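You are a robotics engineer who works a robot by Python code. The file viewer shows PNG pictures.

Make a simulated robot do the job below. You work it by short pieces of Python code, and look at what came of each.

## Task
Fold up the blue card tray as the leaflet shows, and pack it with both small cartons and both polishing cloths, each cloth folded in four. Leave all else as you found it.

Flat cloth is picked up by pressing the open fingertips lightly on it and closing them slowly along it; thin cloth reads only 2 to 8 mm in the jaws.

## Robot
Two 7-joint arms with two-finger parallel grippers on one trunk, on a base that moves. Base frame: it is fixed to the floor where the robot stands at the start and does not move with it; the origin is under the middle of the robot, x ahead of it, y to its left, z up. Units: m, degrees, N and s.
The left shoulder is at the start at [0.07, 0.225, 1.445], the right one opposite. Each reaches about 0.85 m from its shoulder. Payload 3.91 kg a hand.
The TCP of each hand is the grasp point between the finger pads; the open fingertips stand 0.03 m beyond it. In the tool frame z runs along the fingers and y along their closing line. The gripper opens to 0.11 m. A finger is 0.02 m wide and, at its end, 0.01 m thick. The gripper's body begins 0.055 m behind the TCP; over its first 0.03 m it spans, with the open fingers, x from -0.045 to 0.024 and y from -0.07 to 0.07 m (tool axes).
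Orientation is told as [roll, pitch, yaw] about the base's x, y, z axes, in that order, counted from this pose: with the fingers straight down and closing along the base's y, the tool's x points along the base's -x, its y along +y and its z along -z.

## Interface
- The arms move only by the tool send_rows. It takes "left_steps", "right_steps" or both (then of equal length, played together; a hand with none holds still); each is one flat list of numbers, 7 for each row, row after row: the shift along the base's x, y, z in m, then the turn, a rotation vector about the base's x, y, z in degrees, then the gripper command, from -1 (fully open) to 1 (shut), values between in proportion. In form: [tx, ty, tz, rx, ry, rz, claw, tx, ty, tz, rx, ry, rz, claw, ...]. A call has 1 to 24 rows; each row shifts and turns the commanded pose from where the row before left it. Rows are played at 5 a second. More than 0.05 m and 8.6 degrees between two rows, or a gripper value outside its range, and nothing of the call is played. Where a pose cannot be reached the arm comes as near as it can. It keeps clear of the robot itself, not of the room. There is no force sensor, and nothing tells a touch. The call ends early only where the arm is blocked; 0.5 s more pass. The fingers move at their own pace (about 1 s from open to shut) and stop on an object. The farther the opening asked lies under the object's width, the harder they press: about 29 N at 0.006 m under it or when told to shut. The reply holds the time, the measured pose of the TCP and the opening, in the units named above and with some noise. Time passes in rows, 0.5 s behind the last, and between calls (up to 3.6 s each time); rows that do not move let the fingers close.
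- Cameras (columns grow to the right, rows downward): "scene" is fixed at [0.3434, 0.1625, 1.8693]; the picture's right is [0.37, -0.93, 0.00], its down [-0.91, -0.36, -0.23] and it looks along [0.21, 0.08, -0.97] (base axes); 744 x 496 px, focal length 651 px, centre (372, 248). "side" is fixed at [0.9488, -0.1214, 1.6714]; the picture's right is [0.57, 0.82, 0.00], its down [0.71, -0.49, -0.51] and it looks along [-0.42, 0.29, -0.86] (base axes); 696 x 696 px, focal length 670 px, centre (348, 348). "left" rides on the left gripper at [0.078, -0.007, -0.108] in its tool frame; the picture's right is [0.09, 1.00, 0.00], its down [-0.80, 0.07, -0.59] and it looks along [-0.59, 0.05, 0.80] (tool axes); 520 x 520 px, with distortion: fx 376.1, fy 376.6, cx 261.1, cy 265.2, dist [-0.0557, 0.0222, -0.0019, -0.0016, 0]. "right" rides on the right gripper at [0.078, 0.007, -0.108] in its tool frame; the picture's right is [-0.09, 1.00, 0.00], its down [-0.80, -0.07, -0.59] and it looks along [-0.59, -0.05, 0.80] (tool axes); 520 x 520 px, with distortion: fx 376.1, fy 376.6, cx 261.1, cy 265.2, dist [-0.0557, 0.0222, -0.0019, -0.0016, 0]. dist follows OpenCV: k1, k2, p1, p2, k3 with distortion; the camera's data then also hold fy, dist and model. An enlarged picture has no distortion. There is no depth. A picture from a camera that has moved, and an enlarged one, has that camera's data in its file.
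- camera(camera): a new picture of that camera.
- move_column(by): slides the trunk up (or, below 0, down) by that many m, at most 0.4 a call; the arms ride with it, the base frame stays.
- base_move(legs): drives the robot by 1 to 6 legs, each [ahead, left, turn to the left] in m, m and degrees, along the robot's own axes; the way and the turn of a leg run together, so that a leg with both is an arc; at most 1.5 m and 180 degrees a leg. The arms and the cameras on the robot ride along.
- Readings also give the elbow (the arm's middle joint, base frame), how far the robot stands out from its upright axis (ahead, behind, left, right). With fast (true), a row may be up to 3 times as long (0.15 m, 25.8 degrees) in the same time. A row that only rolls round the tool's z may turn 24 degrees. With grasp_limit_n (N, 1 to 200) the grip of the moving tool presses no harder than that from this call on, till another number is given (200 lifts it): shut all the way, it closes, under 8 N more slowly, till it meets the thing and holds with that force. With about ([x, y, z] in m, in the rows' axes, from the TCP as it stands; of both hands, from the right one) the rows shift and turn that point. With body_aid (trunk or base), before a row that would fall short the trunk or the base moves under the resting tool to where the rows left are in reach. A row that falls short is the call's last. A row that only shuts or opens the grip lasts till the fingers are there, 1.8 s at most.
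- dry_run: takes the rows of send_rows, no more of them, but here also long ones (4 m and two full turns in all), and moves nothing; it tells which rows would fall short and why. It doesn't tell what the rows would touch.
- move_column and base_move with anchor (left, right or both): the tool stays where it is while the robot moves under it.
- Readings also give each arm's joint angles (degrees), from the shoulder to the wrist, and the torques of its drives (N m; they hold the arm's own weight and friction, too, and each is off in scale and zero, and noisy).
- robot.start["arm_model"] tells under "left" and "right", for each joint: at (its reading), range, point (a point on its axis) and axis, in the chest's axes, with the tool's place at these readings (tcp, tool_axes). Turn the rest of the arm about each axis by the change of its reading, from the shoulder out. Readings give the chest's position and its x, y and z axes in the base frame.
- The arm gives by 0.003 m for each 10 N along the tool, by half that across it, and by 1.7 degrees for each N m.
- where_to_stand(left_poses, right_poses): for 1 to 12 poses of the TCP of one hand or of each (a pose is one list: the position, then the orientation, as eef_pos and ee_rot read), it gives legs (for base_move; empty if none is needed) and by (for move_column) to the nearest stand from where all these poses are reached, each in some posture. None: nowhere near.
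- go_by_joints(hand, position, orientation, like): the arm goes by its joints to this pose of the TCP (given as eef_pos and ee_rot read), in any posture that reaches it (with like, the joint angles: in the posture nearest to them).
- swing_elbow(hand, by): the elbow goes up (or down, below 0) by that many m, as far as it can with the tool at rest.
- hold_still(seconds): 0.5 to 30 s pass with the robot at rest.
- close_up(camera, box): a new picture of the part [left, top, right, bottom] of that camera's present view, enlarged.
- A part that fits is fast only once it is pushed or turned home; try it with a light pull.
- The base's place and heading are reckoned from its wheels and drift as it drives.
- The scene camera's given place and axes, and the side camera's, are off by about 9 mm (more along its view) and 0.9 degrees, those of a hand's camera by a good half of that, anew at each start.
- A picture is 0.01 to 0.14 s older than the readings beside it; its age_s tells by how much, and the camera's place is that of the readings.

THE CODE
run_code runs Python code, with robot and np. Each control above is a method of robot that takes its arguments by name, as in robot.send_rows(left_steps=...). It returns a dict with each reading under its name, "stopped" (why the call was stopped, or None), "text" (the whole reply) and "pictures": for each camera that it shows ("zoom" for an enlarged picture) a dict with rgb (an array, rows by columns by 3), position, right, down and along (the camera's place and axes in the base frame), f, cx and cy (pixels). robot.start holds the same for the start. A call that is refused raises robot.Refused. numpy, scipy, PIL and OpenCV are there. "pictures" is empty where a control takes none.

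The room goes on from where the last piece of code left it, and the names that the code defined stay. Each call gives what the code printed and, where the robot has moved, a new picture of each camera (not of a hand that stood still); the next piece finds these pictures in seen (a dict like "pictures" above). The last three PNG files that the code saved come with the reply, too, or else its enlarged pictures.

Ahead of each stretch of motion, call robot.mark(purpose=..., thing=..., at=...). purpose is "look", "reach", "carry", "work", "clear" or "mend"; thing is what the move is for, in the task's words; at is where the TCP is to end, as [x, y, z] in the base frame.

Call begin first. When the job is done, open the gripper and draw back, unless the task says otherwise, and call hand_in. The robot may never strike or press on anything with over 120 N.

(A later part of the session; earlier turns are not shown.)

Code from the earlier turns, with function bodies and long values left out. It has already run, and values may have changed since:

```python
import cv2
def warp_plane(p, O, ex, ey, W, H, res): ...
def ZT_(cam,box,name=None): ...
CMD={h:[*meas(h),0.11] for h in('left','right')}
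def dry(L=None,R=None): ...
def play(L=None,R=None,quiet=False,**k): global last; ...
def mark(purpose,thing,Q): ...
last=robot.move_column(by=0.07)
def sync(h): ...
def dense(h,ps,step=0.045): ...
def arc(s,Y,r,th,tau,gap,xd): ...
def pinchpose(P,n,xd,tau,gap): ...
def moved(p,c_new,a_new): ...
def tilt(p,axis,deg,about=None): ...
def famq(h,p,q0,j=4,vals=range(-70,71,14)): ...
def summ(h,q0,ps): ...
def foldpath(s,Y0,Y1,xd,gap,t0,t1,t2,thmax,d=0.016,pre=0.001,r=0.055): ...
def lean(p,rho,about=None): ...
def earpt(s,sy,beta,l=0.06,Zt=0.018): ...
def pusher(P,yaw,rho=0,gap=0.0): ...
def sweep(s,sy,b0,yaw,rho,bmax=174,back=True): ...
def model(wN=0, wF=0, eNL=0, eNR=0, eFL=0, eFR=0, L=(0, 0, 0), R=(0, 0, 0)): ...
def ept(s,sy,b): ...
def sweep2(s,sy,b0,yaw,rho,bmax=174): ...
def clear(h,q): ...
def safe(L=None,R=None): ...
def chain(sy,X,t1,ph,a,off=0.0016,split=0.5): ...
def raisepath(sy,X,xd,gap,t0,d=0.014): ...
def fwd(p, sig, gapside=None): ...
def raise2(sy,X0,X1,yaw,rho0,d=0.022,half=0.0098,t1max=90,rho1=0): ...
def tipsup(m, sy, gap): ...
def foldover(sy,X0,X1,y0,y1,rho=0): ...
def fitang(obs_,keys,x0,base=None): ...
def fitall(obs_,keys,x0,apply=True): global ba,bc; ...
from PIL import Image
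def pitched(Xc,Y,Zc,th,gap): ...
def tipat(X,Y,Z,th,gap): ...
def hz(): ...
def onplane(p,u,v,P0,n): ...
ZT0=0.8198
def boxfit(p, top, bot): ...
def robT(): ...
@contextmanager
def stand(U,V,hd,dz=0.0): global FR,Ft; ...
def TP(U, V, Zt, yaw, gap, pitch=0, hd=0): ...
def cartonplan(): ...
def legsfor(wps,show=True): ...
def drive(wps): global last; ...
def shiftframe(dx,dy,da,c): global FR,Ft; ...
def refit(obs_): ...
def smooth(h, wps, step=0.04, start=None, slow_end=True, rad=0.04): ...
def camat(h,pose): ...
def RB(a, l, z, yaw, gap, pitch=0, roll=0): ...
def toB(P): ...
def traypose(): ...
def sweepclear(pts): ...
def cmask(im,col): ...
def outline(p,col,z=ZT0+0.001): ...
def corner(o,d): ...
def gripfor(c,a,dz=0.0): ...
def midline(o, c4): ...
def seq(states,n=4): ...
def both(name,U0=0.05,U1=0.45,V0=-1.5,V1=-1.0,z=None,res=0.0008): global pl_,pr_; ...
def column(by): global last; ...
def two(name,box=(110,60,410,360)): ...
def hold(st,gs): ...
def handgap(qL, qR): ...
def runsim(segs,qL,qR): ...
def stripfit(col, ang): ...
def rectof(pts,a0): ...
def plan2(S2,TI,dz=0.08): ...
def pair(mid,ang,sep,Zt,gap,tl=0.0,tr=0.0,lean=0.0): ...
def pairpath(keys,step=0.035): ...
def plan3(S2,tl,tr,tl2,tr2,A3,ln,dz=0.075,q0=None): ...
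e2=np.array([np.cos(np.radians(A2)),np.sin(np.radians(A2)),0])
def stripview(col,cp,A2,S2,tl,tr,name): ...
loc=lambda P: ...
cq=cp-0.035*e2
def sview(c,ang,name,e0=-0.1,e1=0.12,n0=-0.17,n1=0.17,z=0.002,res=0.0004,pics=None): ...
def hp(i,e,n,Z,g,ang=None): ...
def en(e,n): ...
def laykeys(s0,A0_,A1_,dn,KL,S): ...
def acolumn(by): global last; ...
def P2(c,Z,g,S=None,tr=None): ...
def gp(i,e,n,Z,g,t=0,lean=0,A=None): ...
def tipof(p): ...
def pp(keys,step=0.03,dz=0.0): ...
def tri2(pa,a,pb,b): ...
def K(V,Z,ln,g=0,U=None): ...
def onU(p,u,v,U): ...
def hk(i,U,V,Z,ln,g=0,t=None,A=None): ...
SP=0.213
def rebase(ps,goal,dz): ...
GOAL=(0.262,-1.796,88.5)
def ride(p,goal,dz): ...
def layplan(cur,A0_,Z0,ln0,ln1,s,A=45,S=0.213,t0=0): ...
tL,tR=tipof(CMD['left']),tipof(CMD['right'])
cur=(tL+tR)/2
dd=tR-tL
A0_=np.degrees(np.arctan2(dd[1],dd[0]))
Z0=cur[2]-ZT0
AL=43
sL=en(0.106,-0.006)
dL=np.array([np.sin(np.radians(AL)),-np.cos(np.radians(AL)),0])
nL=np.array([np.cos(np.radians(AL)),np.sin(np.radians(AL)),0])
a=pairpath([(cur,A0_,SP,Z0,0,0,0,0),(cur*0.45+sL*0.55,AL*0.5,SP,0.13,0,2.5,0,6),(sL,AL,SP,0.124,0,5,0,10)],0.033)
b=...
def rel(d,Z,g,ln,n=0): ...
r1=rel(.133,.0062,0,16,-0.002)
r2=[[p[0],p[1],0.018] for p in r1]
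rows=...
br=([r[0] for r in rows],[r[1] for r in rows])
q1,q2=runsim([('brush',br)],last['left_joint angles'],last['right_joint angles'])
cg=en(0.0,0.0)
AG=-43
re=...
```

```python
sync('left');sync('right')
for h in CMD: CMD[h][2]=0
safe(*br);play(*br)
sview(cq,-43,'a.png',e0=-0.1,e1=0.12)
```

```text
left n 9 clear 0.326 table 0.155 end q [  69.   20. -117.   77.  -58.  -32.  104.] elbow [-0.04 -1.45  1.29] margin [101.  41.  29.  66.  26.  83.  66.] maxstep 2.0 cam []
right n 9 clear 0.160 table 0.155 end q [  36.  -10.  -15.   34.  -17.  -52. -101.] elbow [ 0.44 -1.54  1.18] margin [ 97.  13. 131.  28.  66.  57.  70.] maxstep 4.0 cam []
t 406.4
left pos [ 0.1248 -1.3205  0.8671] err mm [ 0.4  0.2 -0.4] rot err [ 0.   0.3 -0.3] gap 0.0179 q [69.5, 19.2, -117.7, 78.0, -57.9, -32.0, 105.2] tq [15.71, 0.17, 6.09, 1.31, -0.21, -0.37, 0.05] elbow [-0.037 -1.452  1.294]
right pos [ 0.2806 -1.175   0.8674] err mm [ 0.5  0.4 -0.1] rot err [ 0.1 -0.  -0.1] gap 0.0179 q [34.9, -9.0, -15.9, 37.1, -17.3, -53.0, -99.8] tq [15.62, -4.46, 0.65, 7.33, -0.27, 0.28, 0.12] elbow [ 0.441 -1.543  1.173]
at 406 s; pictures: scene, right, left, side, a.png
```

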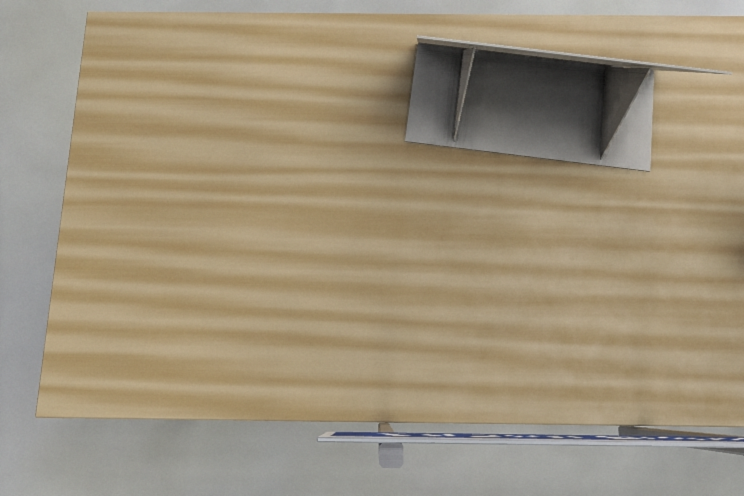

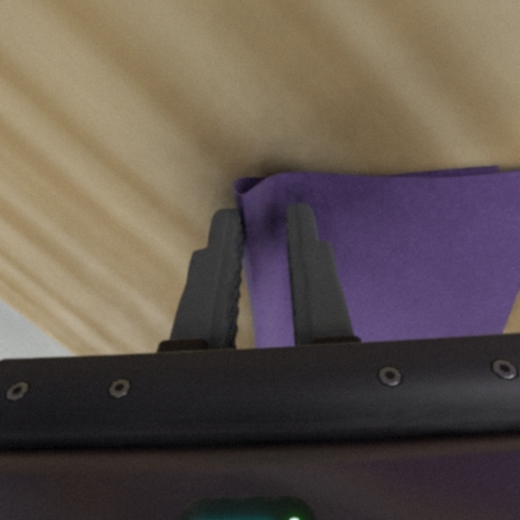

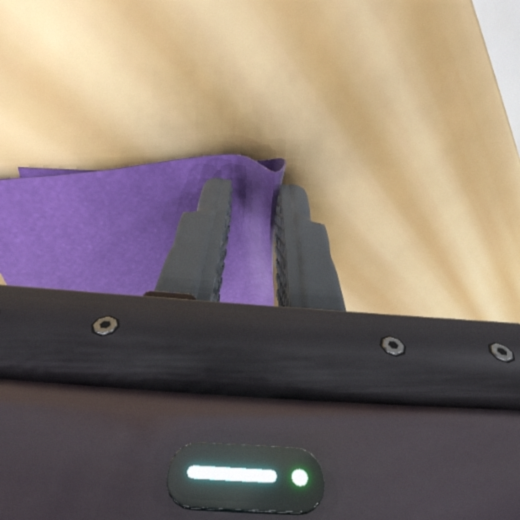

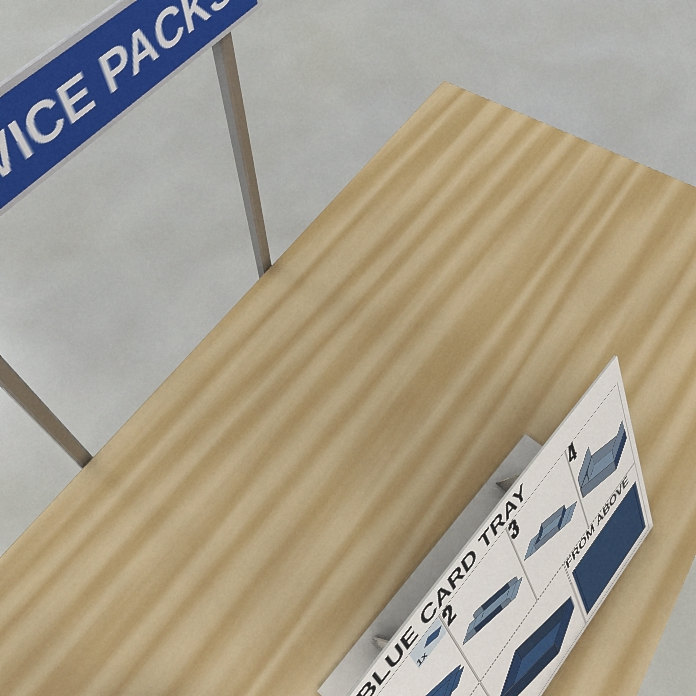

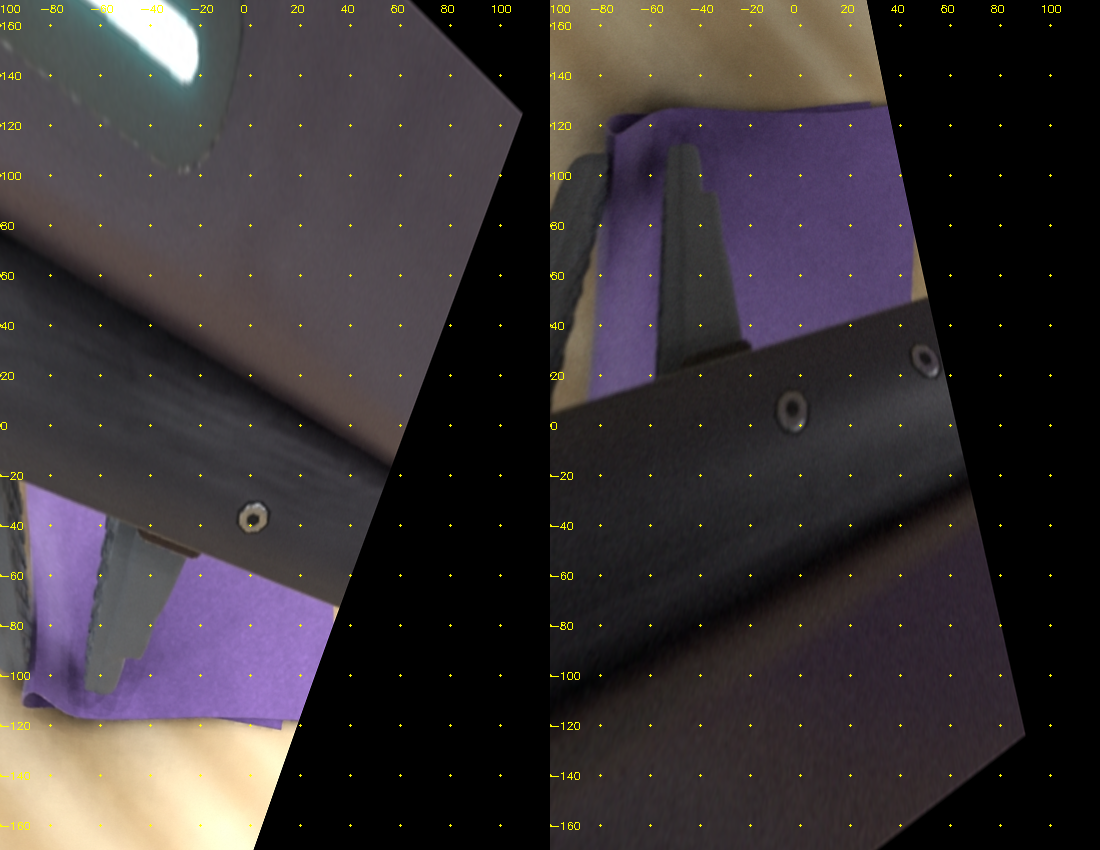

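```python
Image.fromarray(np.hstack([ZT_('left',[180,120,340,280])['rgb'],ZT_('right',[180,140,340,300])['rgb']])).save('a.png')
for lnE,dz in[(24,0),(27,0),(20,-0.04)]:
    rows=[rel(d,Z,.018,20+(lnE-20)*f,-0.002) for d,Z,f in[(.173,.009,0.1),(.178,.006,.3),(.184,.0045,.5),(.190,.004,.7),(.196,.004,.9),(.200,.005,1),(.200,.014,1)]]
    br=([r[0] for r in rows],[r[1] for r in rows]);print('--',lnE,dz)
    with stand(*robT(),dz): runsim([('brush',br)],last['left_joint angles'],last['right_joint angles'])
    dry(rebase(br[0],robT(),dz),rebase(br[1],robT(),dz))
```

```text
-- 24 0
brush gap 0.088 cam [np.int64(0), np.int64(0)]
  L q0 [  70   19 -118   78  -58  -32  105] end [  70   19 -119   75  -56  -33  103] J2 18..19 J6 -33..-32 J5 -57..-55 margin 27 clear 0.30 step 2
  R q0 [  35   -9  -16   37  -17  -53 -100] end [  44  -12  -14   21  -15  -43 -102] J2 -14..-10 J6 -50..-38 J5 -16..-13 margin 9 clear 0.16 step 9
every row is in reach
-- 27 0
brush gap 0.088 cam [np.int64(0), np.int64(0)]
  L q0 [  70   19 -118   78  -58  -32  105] end [  69   18 -120   75  -57  -36  105] J2 17..19 J6 -36..-32 J5 -57..-56 margin 27 clear 0.31 step 2
  R q0 [  35   -9  -16   37  -17  -53 -100] end [  40  -11  -14   27  -16  -42 -102] J2 -12..-10 J6 -50..-39 J5 -16..-15 margin 11 clear 0.16 step 6
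every row is in reach
-- 20 -0.04
brush gap 0.087 cam [np.int64(0), np.int64(0)]
  L q0 [  70   19 -118   78  -58  -32  105] end [  74   24 -116   82  -61  -29  104] J2 22..24 J6 -31..-29 J5 -62..-59 margin 22 clear 0.30 step 5
  R q0 [  35   -9  -16   37  -17  -53 -100] end [ 41 -12 -15  33 -17 -56 -99] J2 -12..-9 J6 -60..-54 J5 -19..-16 margin 11 clear 0.16 step 7
every row is in reach
at 406 s; pictures: scene, side, a.png
```

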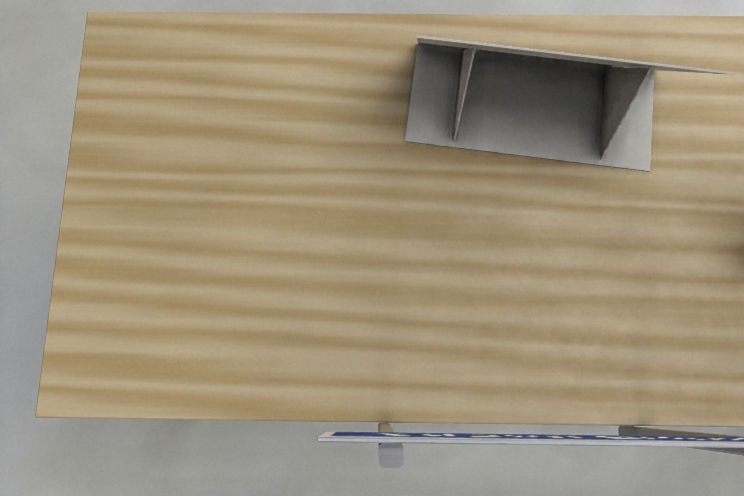

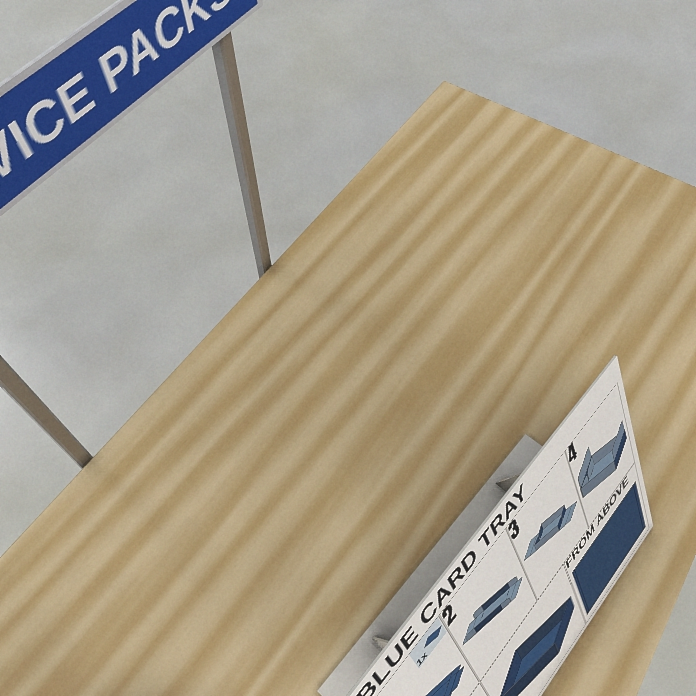

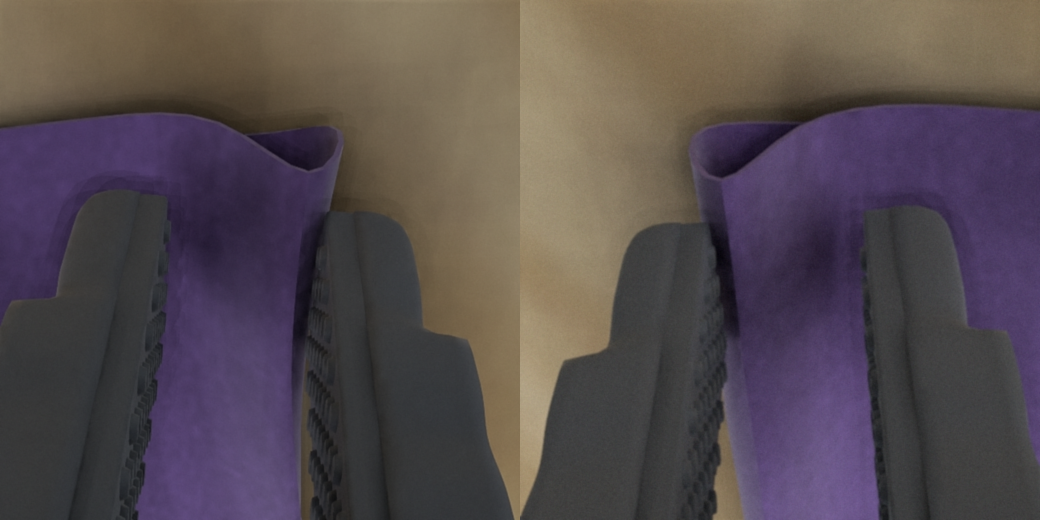

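```python
rows=[rel(d,Z,g,ln,-0.002) for d,Z,g,ln in[(.175,.012,.018,20.5),(.181,.009,.018,21.5),(.186,.007,.016,22.5),(.191,.0052,.013,23.5),(.196,.004,.010,24.5),(.200,.0032,.010,25.5),(.203,.003,.010,26),(.203,.007,.010,26),(.200,.016,.010,26)]]
br=([r[0] for r in rows],[r[1] for r in rows]);safe(*br);play(*br)
sview(cq,-43,'a.png',e0=-0.14,e1=0.08)
```

```text
left n 9 clear 0.303 table 0.146 end q [  70.   18. -120.   75.  -57.  -35.  105.] elbow [-0.03 -1.45  1.29] margin [100.  40.  27.  67.  27.  80.  67.] maxstep 2.0 cam []
right n 9 clear 0.159 table 0.146 end q [ 41. -11. -16.  25. -18. -42. -99.] elbow [ 0.43 -1.52  1.2 ] margin [104.   9. 131.   6.  66.  64.  63.] maxstep 11.0 cam []
t 409.3
left pos [ 0.1066 -1.3007  0.868 ] err mm [ 0.7  0.1 -0. ] rot err [ 0.2  0.4 -0.3] gap 0.01 q [69.4, 18.2, -119.1, 75.5, -58.0, -36.5, 105.0] tq [15.95, -0.24, 5.81, 0.4, -0.18, -0.32, -0.04] elbow [-0.032 -1.452  1.293]
right pos [ 0.2627 -1.1553  0.8685] err mm [1.  0.2 0.5] rot err [0.3 0.3 0. ] gap 0.01 q [41.4, -7.9, -23.7, 27.1, -23.7, -39.4, -89.0] tq [16.68, -3.68, 1.18, 6.41, -0.19, 0.36, 0.12] elbow [ 0.445 -1.518  1.195]
at 409 s; pictures: scene, right, left, side, a.png
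```

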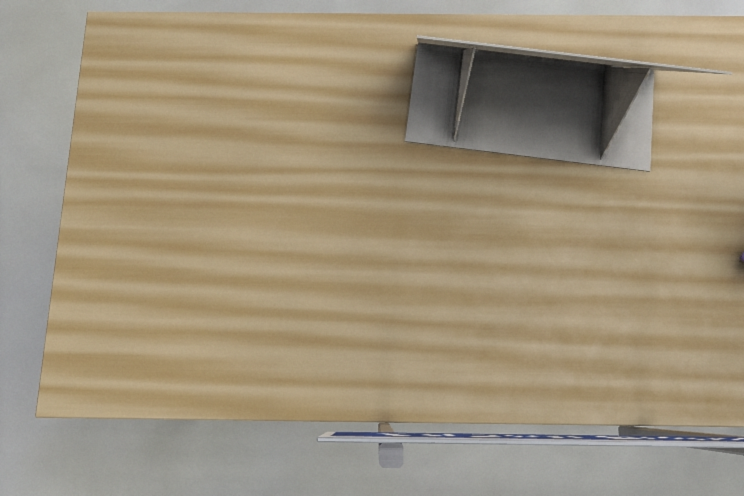

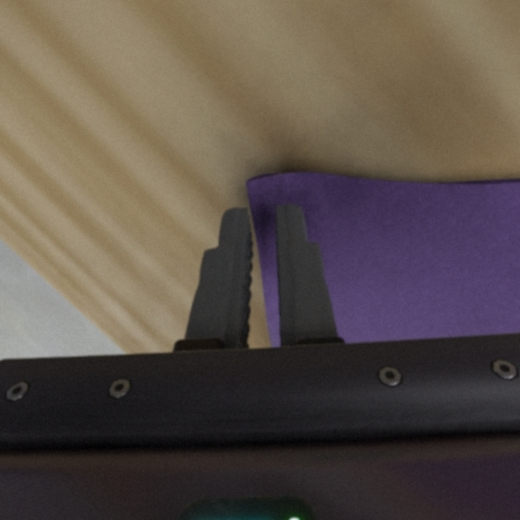

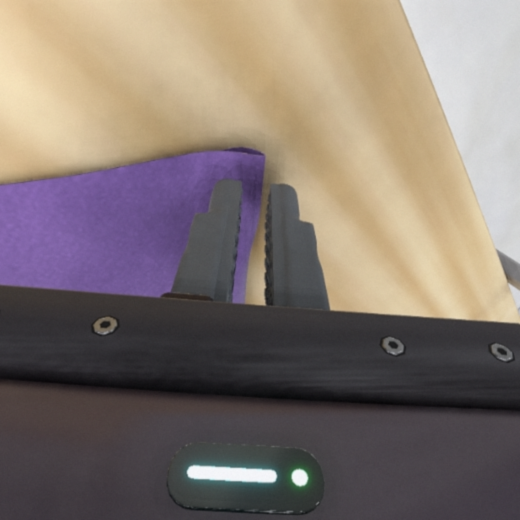

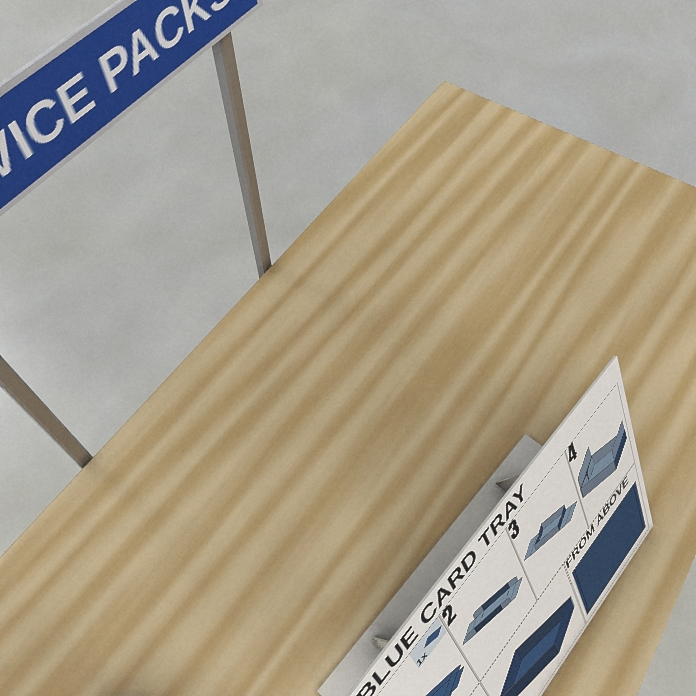

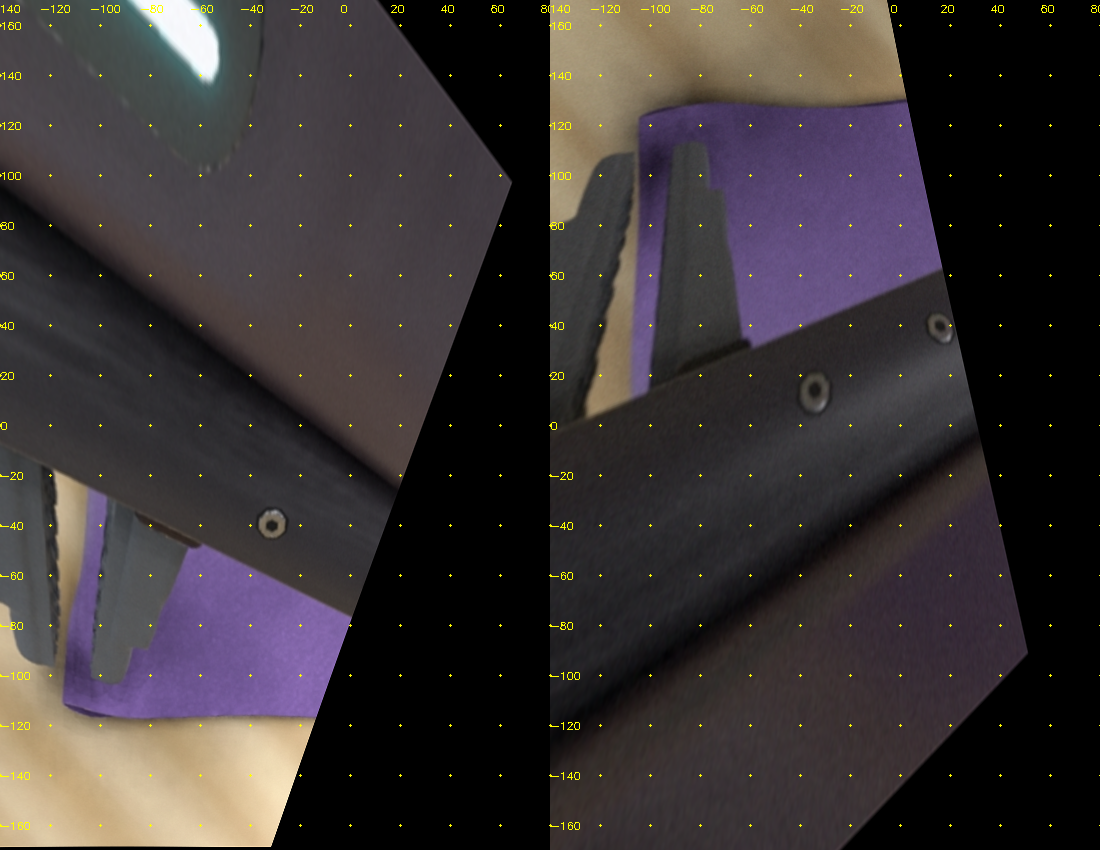

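```python
cg=en(-0.044,0.006);AG=-45.5
tL,tR=tipof(CMD['left']),tipof(CMD['right']);cur=(tL+tR)/2;Z0=cur[2]-ZT0;cur[2]=0
def regrip(Zh):
    return pairpath([(cur,AL,SP,Z0,0.01,0,0,26),(cur*0.6+cg*0.4,AL-6,SP,0.042,0.02,0,0,20),(cg,22,0.205,max(Zh,0.052),0.035,0,0,10),(cg,0,0.20,max(Zh,0.052),0.046,0,2,4),(cg,-35,0.15,max(Zh,0.042),0.046,0,9),(cg,AG,0.105,Zh,0.046,0,13)],0.03)
re=regrip(0.035);dn=pairpath([(cg,AG,0.105,0.035,0.046,0,13),(cg,AG,0.105,0.0,0.046,0,13)],0.02)
runsim([('re',re),('dn',dn)],last['left_joint angles'],last['right_joint angles']);dry(re[0]+dn[0],re[1]+dn[1])
re=regrip(0.075);dn=pairpath([(cg,AG,0.105,0.075,0.046,0,13),(cg,AG,0.105,0.04,0.046,0,13)],0.02)
runsim([('re',re),('dn',dn)],last['left_joint angles'],last['right_joint angles']);dry(re[0]+dn[0],re[1]+dn[1])
```

```text
re gap 0.031 cam [np.int64(0), np.int64(0)]
  L q0 [  69   18 -119   76  -58  -36  105] end [  77   -2 -140   40  -44   25   15] J2 -2..26 J6 -34..25 J5 -56..-44 margin 7 clear 0.19 step 7
  R q0 [ 41  -8 -24  27 -24 -39 -89] end [ 11 -13 -22  71   9 -73 -31] J2 -13..-4 J6 -82..-46 J5 -25..9 margin 10 clear 0.16 step 8
dn gap 0.031 cam [np.int64(0), np.int64(0)]
  L q0 [  77   -2 -140   40  -44   25   15] end [  69   -7 -145   27  -41   30   14] J2 -7..-3 J6 25..30 J5 -43..-41 margin 2 clear 0.20 step 4
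  R q0 [ 11 -13 -22  71   9 -73 -31] end [ 12 -13 -20  63   8 -67 -31] J2 -13..-13 J6 -72..-67 J5 8..9 margin 10 clear 0.28 step 2
every row is in reach
re gap 0.031 cam [np.int64(0), np.int64(0)]
  L q0 [  69   18 -119   76  -58  -36  105] end [  83    2 -135   50  -48   22   14] J2 2..27 J6 -34..22 J5 -56..-48 margin 12 clear 0.19 step 8
  R q0 [ 41  -8 -24  27 -24 -39 -89] end [ 10 -11 -24  78   8 -79 -28] J2 -11..-4 J6 -87..-46 J5 -25..8 margin 12 clear 0.16 step 8
dn gap 0.031 cam [np.int64(0), np.int64(0)]
  L q0 [  83    2 -135   50  -48   22   14] end [  77   -1 -138   41  -46   23   13] J2 -1..2 J6 22..23 J5 -48..-46 margin 9 clear 0.20 step 3
  R q0 [ 10 -11 -24  78   8 -79 -28] end [ 11 -12 -23  72   7 -74 -28] J2 -12..-11 J6 -78..-74 J5 7..8 margin 11 clear 0.28 step 2
every row is in reach
at 409 s; pictures: scene, side
```

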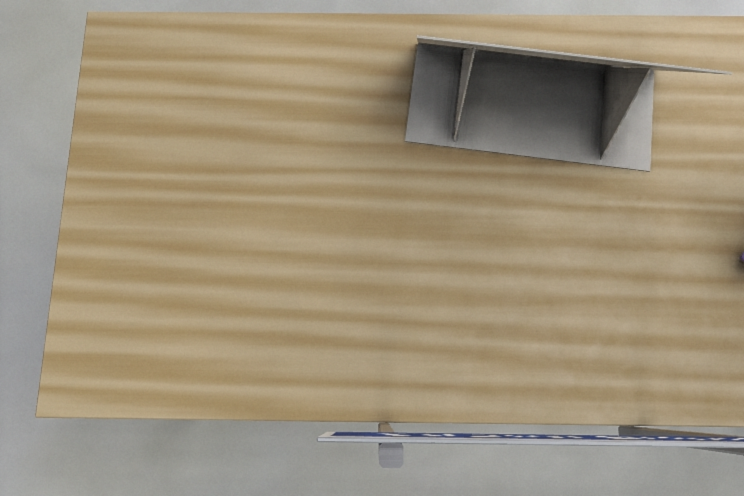

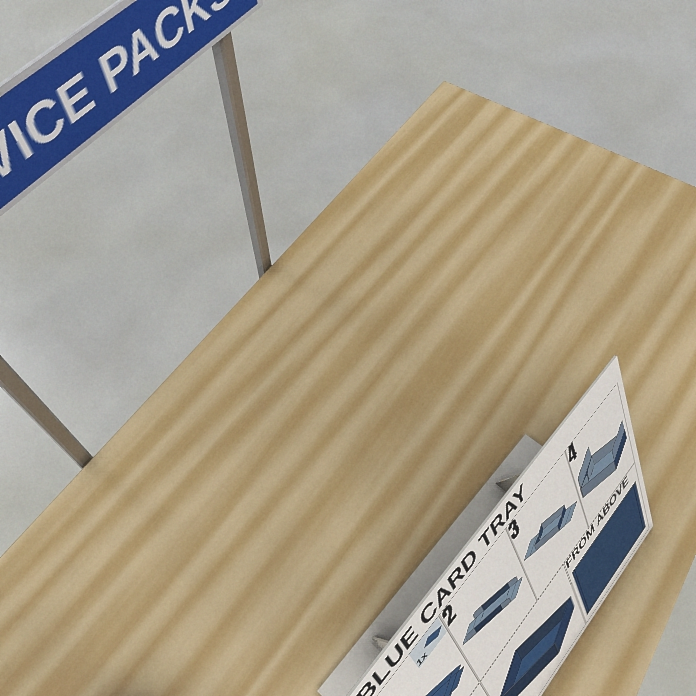

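```python
hd=robT()[2];c3=RB(0.53,0,0,0,0)[0];n3=np.array([np.cos(np.radians(hd)),np.sin(np.radians(hd)),0])
q1,q2=runsim([('re',re),('dn',dn)],last['left_joint angles'],last['right_joint angles'])
for dz in(0.04,0.0):
  with stand(*robT(),dz):
    up=pairpath([(cg,AG,0.1,0.125,0,0,13,0),(cg*0.6+c3*0.4,-25,0.1,0.16,0,1,13,10),(c3,hd-90,0.1,0.2,0,2,12,17)],0.03)
    tr_=pairpath([(c3,hd-90,0.1,0.2,0,2,12,17),(c3,hd-90,0.1,0.15,0,2,12,14),(c3-0.08*n3,hd-90,0.1,0.095,0,2,12,14),(c3-0.165*n3,hd-90,0.1,0.02,0,2,12,12)],0.03)
    runsim([('up',up),('tray',tr_)],q1,q2)
  dry(re[0]+dn[0]+rebase(up[0]+tr_[0],robT(),dz),re[1]+dn[1]+rebase(up[1]+tr_[1],robT(),dz))
```

```text
re gap 0.031 cam [np.int64(0), np.int64(0)]
  L q0 [  69   18 -119   76  -58  -36  105] end [  83    2 -135   50  -48   22   14] J2 2..27 J6 -34..22 J5 -56..-48 margin 12 clear 0.19 step 8
  R q0 [ 41  -8 -24  27 -24 -39 -89] end [ 10 -11 -24  78   8 -79 -28] J2 -11..-4 J6 -87..-46 J5 -25..8 margin 12 clear 0.16 step 8
dn gap 0.031 cam [np.int64(0), np.int64(0)]
  L q0 [  83    2 -135   50  -48   22   14] end [  77   -1 -138   41  -46   23   13] J2 -1..2 J6 22..23 J5 -48..-46 margin 9 clear 0.20 step 3
  R q0 [ 10 -11 -24  78   8 -79 -28] end [ 11 -12 -23  72   7 -74 -28] J2 -12..-11 J6 -78..-74 J5 7..8 margin 11 clear 0.28 step 2
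up gap 0.027 cam [np.int64(0), np.int64(0)]
  L q0 [  77   -1 -138   41  -46   23   13] end [  90   18 -117   89  -56  -16   70] J2 6..19 J6 -16..18 J5 -56..-48 margin 15 clear 0.20 step 15
  R q0 [ 11 -12 -23  72   7 -74 -28] end [  7  -9  -9  96 -20 -86 -62] J2 -10..-5 J6 -86..-82 J5 -20..7 margin 13 clear 0.23 step 9
tray gap 0.029 cam [np.int64(0), np.int64(0)]
  L q0 [  90   18 -117   89  -56  -16   70] end [  67   14 -129   89  -39  -32   71] J2 14..17 J6 -32..-14 J5 -54..-39 margin 18 clear 0.28 step 3
  R q0 [  7  -9  -9  96 -20 -86 -62] end [-16   5 -22  93 -11 -61 -58] J2 -9..5 J6 -84..-61 J5 -20..-11 margin 14 clear 0.22 step 4
every row is in reach
up gap 0.027 cam [np.int64(0), np.int64(0)]
  L q0 [  77   -1 -138   41  -46   23   13] end [  95   19 -116   93  -59  -12   73] J2 8..21 J6 -12..18 J5 -59..-51 margin 16 clear 0.20 step 22
  R q0 [ 11 -12 -23  72   7 -74 -28] end [  8 -11  -9 101 -17 -92 -65] J2 -11..-6 J6 -92..-88 J5 -17..8 margin 12 clear 0.23 step 14
tray gap 0.029 cam [np.int64(0), np.int64(0)]
  L q0 [  95   19 -116   93  -59  -12   73] end [  73   15 -128   96  -44  -32   76] J2 15..18 J6 -32..-12 J5 -58..-44 margin 19 clear 0.28 step 3
  R q0 [  8 -11  -9 101 -17 -92 -65] end [-18   4 -21 101 -11 -67 -60] J2 -11..4 J6 -91..-67 J5 -17..-11 margin 12 clear 0.22 step 4
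every row is in reach
at 409 s; pictures: scene, side
```

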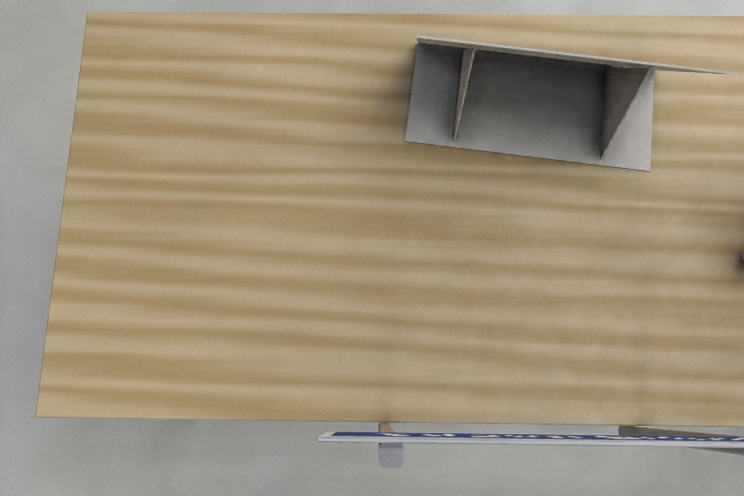

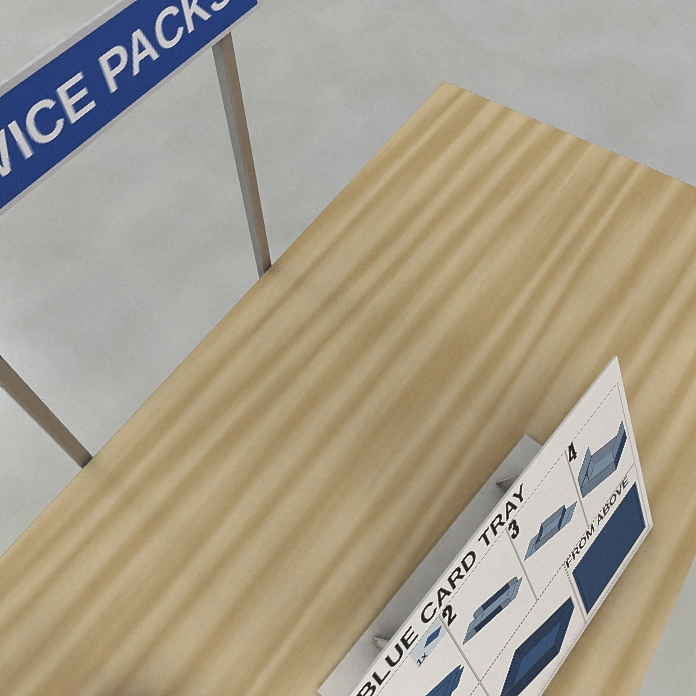

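```python
safe(*re);mark('reach','purple polishing cloth',dn[1][-1][0]-[0,0,0.04]);play(*re)
sview(cg,AG,'a.png',e0=-0.1,e1=0.1)
```

```text
left n 18 clear 0.193 table 0.171 end q [  83.    2. -135.   50.  -48.   22.   14.] elbow [ 0.05 -1.42  1.35] margin [87. 25. 12. 47. 28. 81. 70.] maxstep 8.0 cam []
right n 18 clear 0.155 table 0.172 end q [ 10. -11. -24.  78.   8. -79. -28.] elbow [ 0.43 -1.65  1.12] margin [ 76.  12. 123.  31.  59.  28.  87.] maxstep 8.0 cam []
t 413.7
left pos [ 0.1754 -1.2141  0.9244] err mm [ 1.   0.9 -0.4] rot err [-0.  -0.4 -0.3] gap 0.0458 q [80.1, 4.5, -125.7, 47.9, -54.8, 15.5, 6.8] tq [19.9, -0.01, 4.83, -2.15, 0.04, -0.01, 0.08] elbow [ 0.039 -1.427  1.341]
right pos [ 0.2547 -1.2963  0.9257] err mm [ 2.  -1.7  1.7] rot err [ 0.3 -0.1 -0.2] gap 0.0458 q [10.4, -8.0, -24.3, 79.8, -7.4, -79.9, -12.9] tq [10.71, -6.68, -0.47, 7.45, -0.28, 0.12, 0.06] elbow [ 0.442 -1.657  1.116]
at 414 s; pictures: scene, right, left, side, a.png
```

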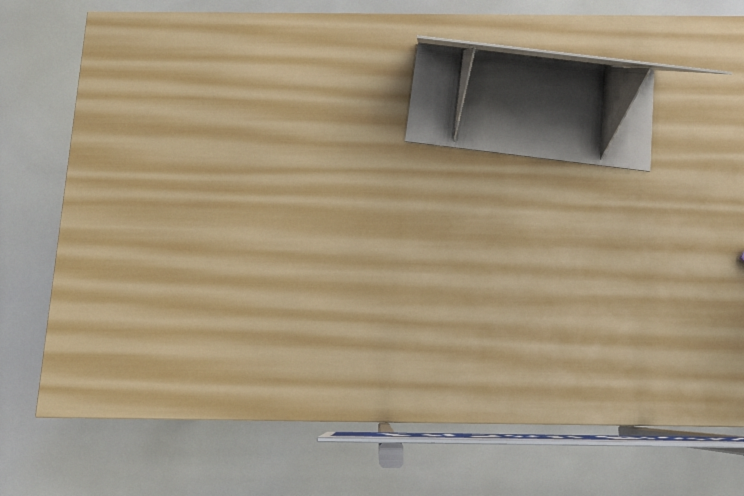

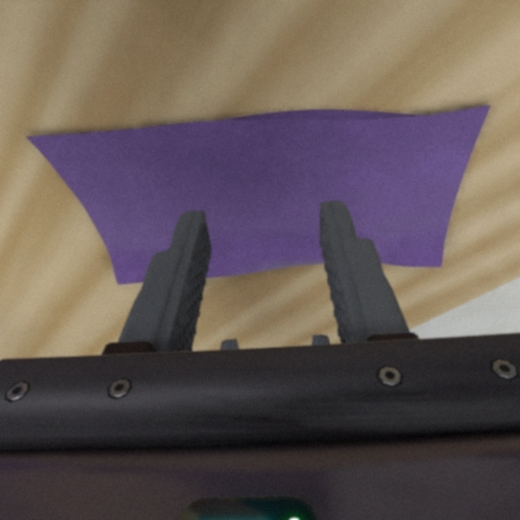

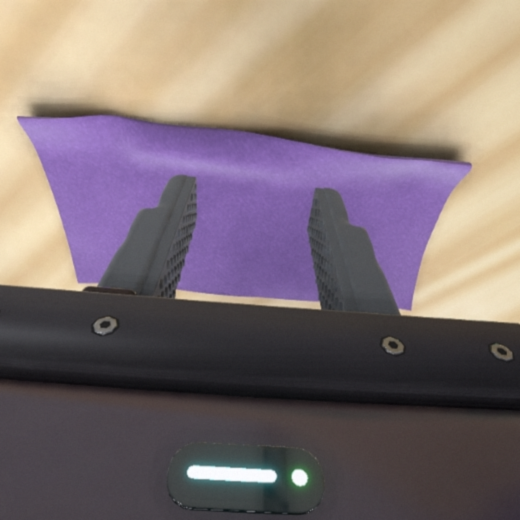

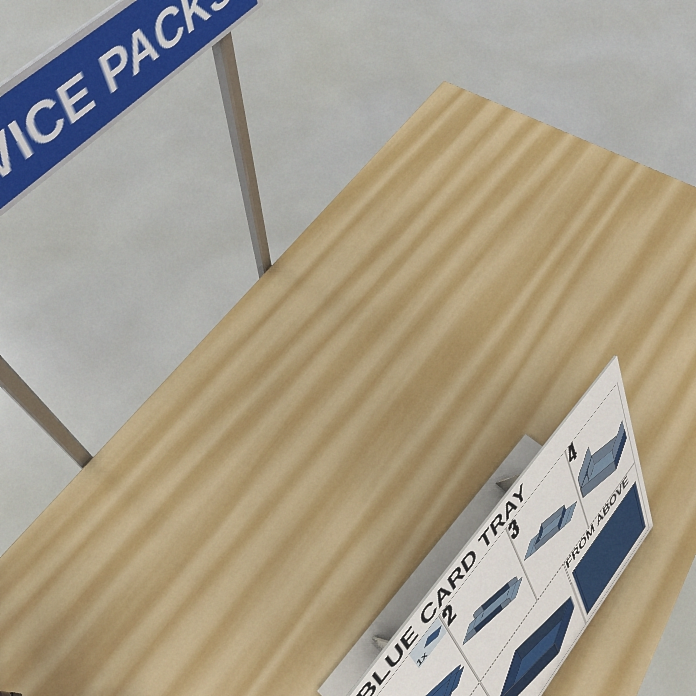

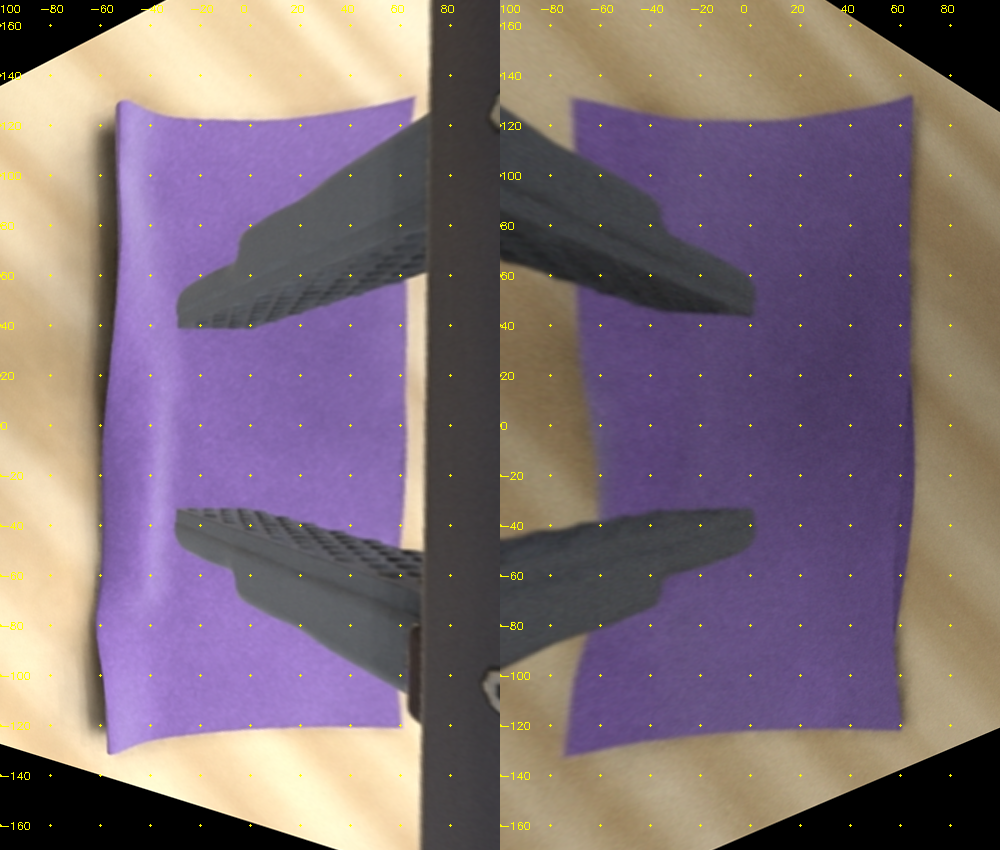

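```python
column(-0.04);sync('left');sync('right')
eg=np.array([np.cos(np.radians(AG)),np.sin(np.radians(AG)),0]);ng=np.array([-eg[1],eg[0],0])
z=ZT_('right',[130,100,400,220]);res=0.0001
def edgeview(z,name,e0=0.05,e1=0.08,n0=-0.07,n1=0.05,res=0.0001,zz=0.0015):
    O=cg+eg*e1+ng*n1+[0,0,ZT0+zz];im=warp_plane(z,O,-ng,-eg,int((n1-n0)/res),int((e1-e0)/res),res).astype(float)
    im=np.clip(im*1.7,0,255).astype(np.uint8).copy()
    for a in np.arange(np.ceil(e0/0.005)*0.005,e1,0.005):
        cv2.putText(im,'%d'%round(a*1000),(0,int((e1-a)/res)+4),0,0.4,(255,255,0))
        for b in np.arange(np.ceil(n0/0.01)*0.01,n1,0.01): cv2.circle(im,(int((n1-b)/res),int((e1-a)/res)),1,(255,255,0),-1)
    for b in np.arange(np.ceil(n0/0.01)*0.01,n1,0.01): cv2.putText(im,'%d'%round(b*1000),(int((n1-b)/res)-8,12),0,0.4,(255,255,0))
    Image.fromarray(im).save(name)
edgeview(z,'a.png')
```

```text
stopped None chest [1.104, -0.8457, 1.3637]
left pos [ 0.1749 -1.2145  0.885 ] err mm [ 1.   0.9 -0.4] rot err [-0.  -0.4 -0.1] gap 0.0458 q [80.1, 4.6, -125.4, 48.0, -55.0, 15.3, 6.8] tq [19.3, -0.62, 4.6, -2.6, 0.11, 0.06, -0.03] elbow [ 0.037 -1.428  1.301]
right pos [ 0.2543 -1.2964  0.8858] err mm [ 2.  -1.7  1.7] rot err [ 0.2 -0.2  0. ] gap 0.0458 q [10.7, -7.8, -24.2, 79.7, -8.9, -79.9, -11.6] tq [10.97, -5.7, 0.01, 7.32, -0.15, 0.24, 0.11] elbow [ 0.442 -1.655  1.076]
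at 415 s; pictures: scene, right, left, side, a.png
```

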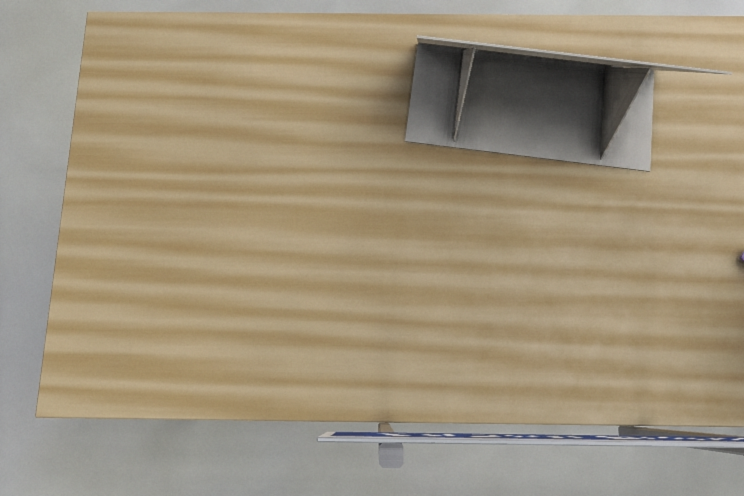

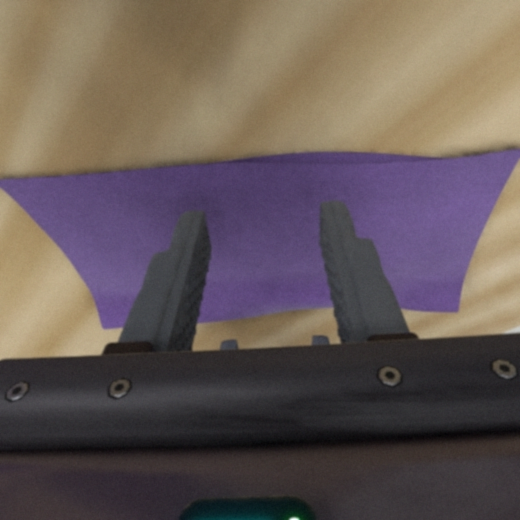

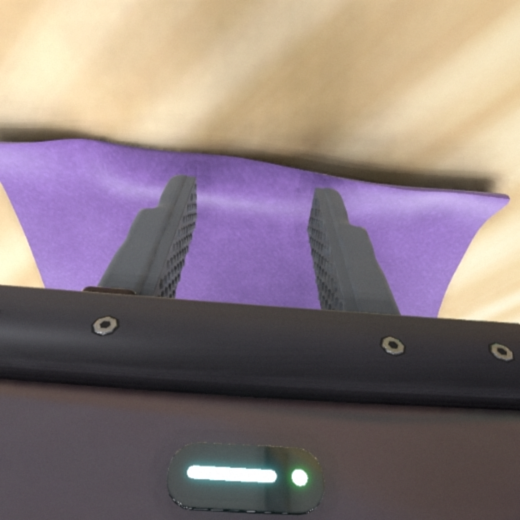

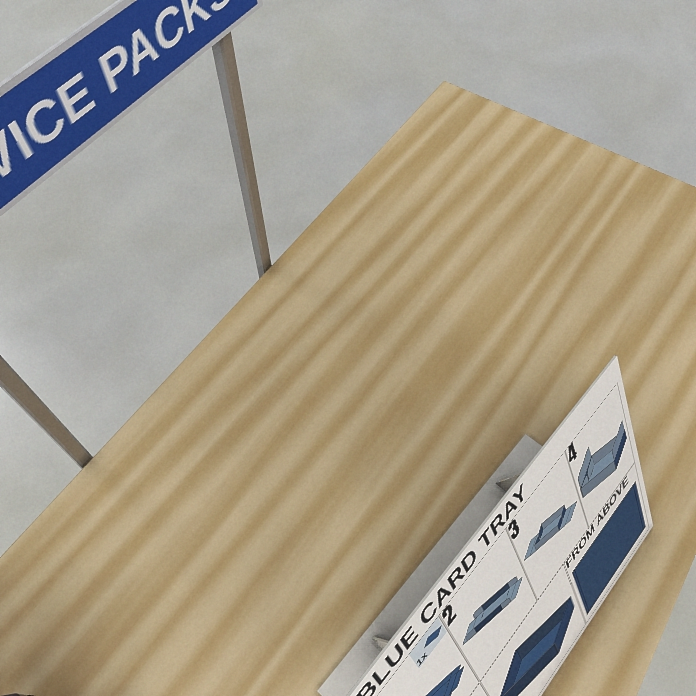

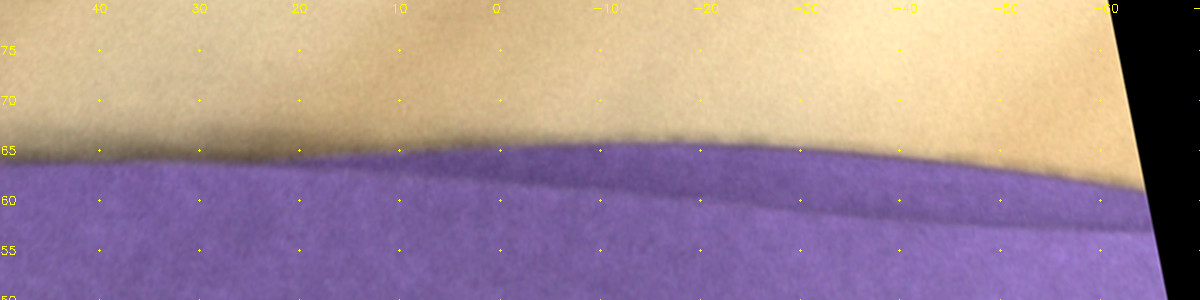

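```python
def gL(n,Z,g,e=-0.039): return gp(0,e,n,Z,g,0,0)
def gR(n,Z,g,e=0.0538,t=15): return gp(1,e,n,Z,g,t,1.5,AG+2.5)
Lr=[gL(n,Z,0.046,e) for e,n,Z in[(-0.048,0,0.028),(-0.041,0.001,0.017),(-0.039,0.001,0.008),(-0.039,0.001,0.003),(-0.039,0.001,0.0003)]]
Rr=[gR(n,Z,0.046,e,t) for e,n,Z,t in[(0.0545,0.002,0.03,14),(0.054,0.004,0.019,15),(0.0538,0.005,0.01,15),(0.0538,0.005,0.005,15),(0.0538,0.005,0.0025,15)]]
runsim([('dn',(Lr,Rr))],last['left_joint angles'],last['right_joint angles']);safe(Lr,Rr)
play(Lr,Rr)
Image.fromarray(ZT_('right',[150,150,380,270])['rgb']).resize((1040,543),Image.LANCZOS).point(lambda v:min(255,int(v*1.6))).save('a.png');Image.fromarray(ZT_('left',[130,100,400,250])['rgb']).save('b.png')
```

```text
dn gap 0.026 cam [np.int64(0), np.int64(0)]
  L q0 [  80    5 -125   48  -55   15    7] end [  75    0 -128   40  -53   16    6] J2 0..3 J6 15..16 J5 -55..-53 margin 19 clear 0.21 step 2
  R q0 [ 11  -8 -24  80  -9 -80 -12] end [ 11  -7 -24  74 -10 -72 -13] J2 -7..-7 J6 -77..-72 J5 -10..-10 margin 16 clear 0.28 step 3
left n 5 clear 0.208 table 0.160 end q [  75.    0. -128.   40.  -53.   16.    6.] elbow [ 0.06 -1.43  1.27] margin [ 91.  23.  19.  38.  29.  99. 165.] maxstep 2.0 cam []
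right n 5 clear 0.283 table 0.155 end q [ 11.  -7. -24.  74. -10. -72. -13.] elbow [ 0.45 -1.65  1.08] margin [ 77.  16. 122.  66.  74.  38. 159.] maxstep 3.0 cam []
t 416.0
left pos [ 0.1851 -1.2234  0.8514] err mm [0.5 0.5 1.3] rot err [ 0.4  0.1 -0.2] gap 0.0459 q [75.3, 1.0, -126.7, 42.4, -52.8, 14.4, 6.7] tq [16.47, -1.04, 3.61, -1.53, 0.3, 0.01, -0.02] elbow [ 0.056 -1.434  1.276]
right pos [ 0.2579 -1.293   0.8534] err mm [0.3 0.1 2.1] rot err [ 0.  -0.2 -0.2] gap 0.0458 q [10.8, -6.4, -24.6, 74.8, -9.6, -72.4, -13.1] tq [9.37, -5.77, -0.11, 6.29, -0.15, 0.21, 0.11] elbow [ 0.451 -1.654  1.076]
at 416 s; pictures: scene, right, left, side, a.png, b.png
```

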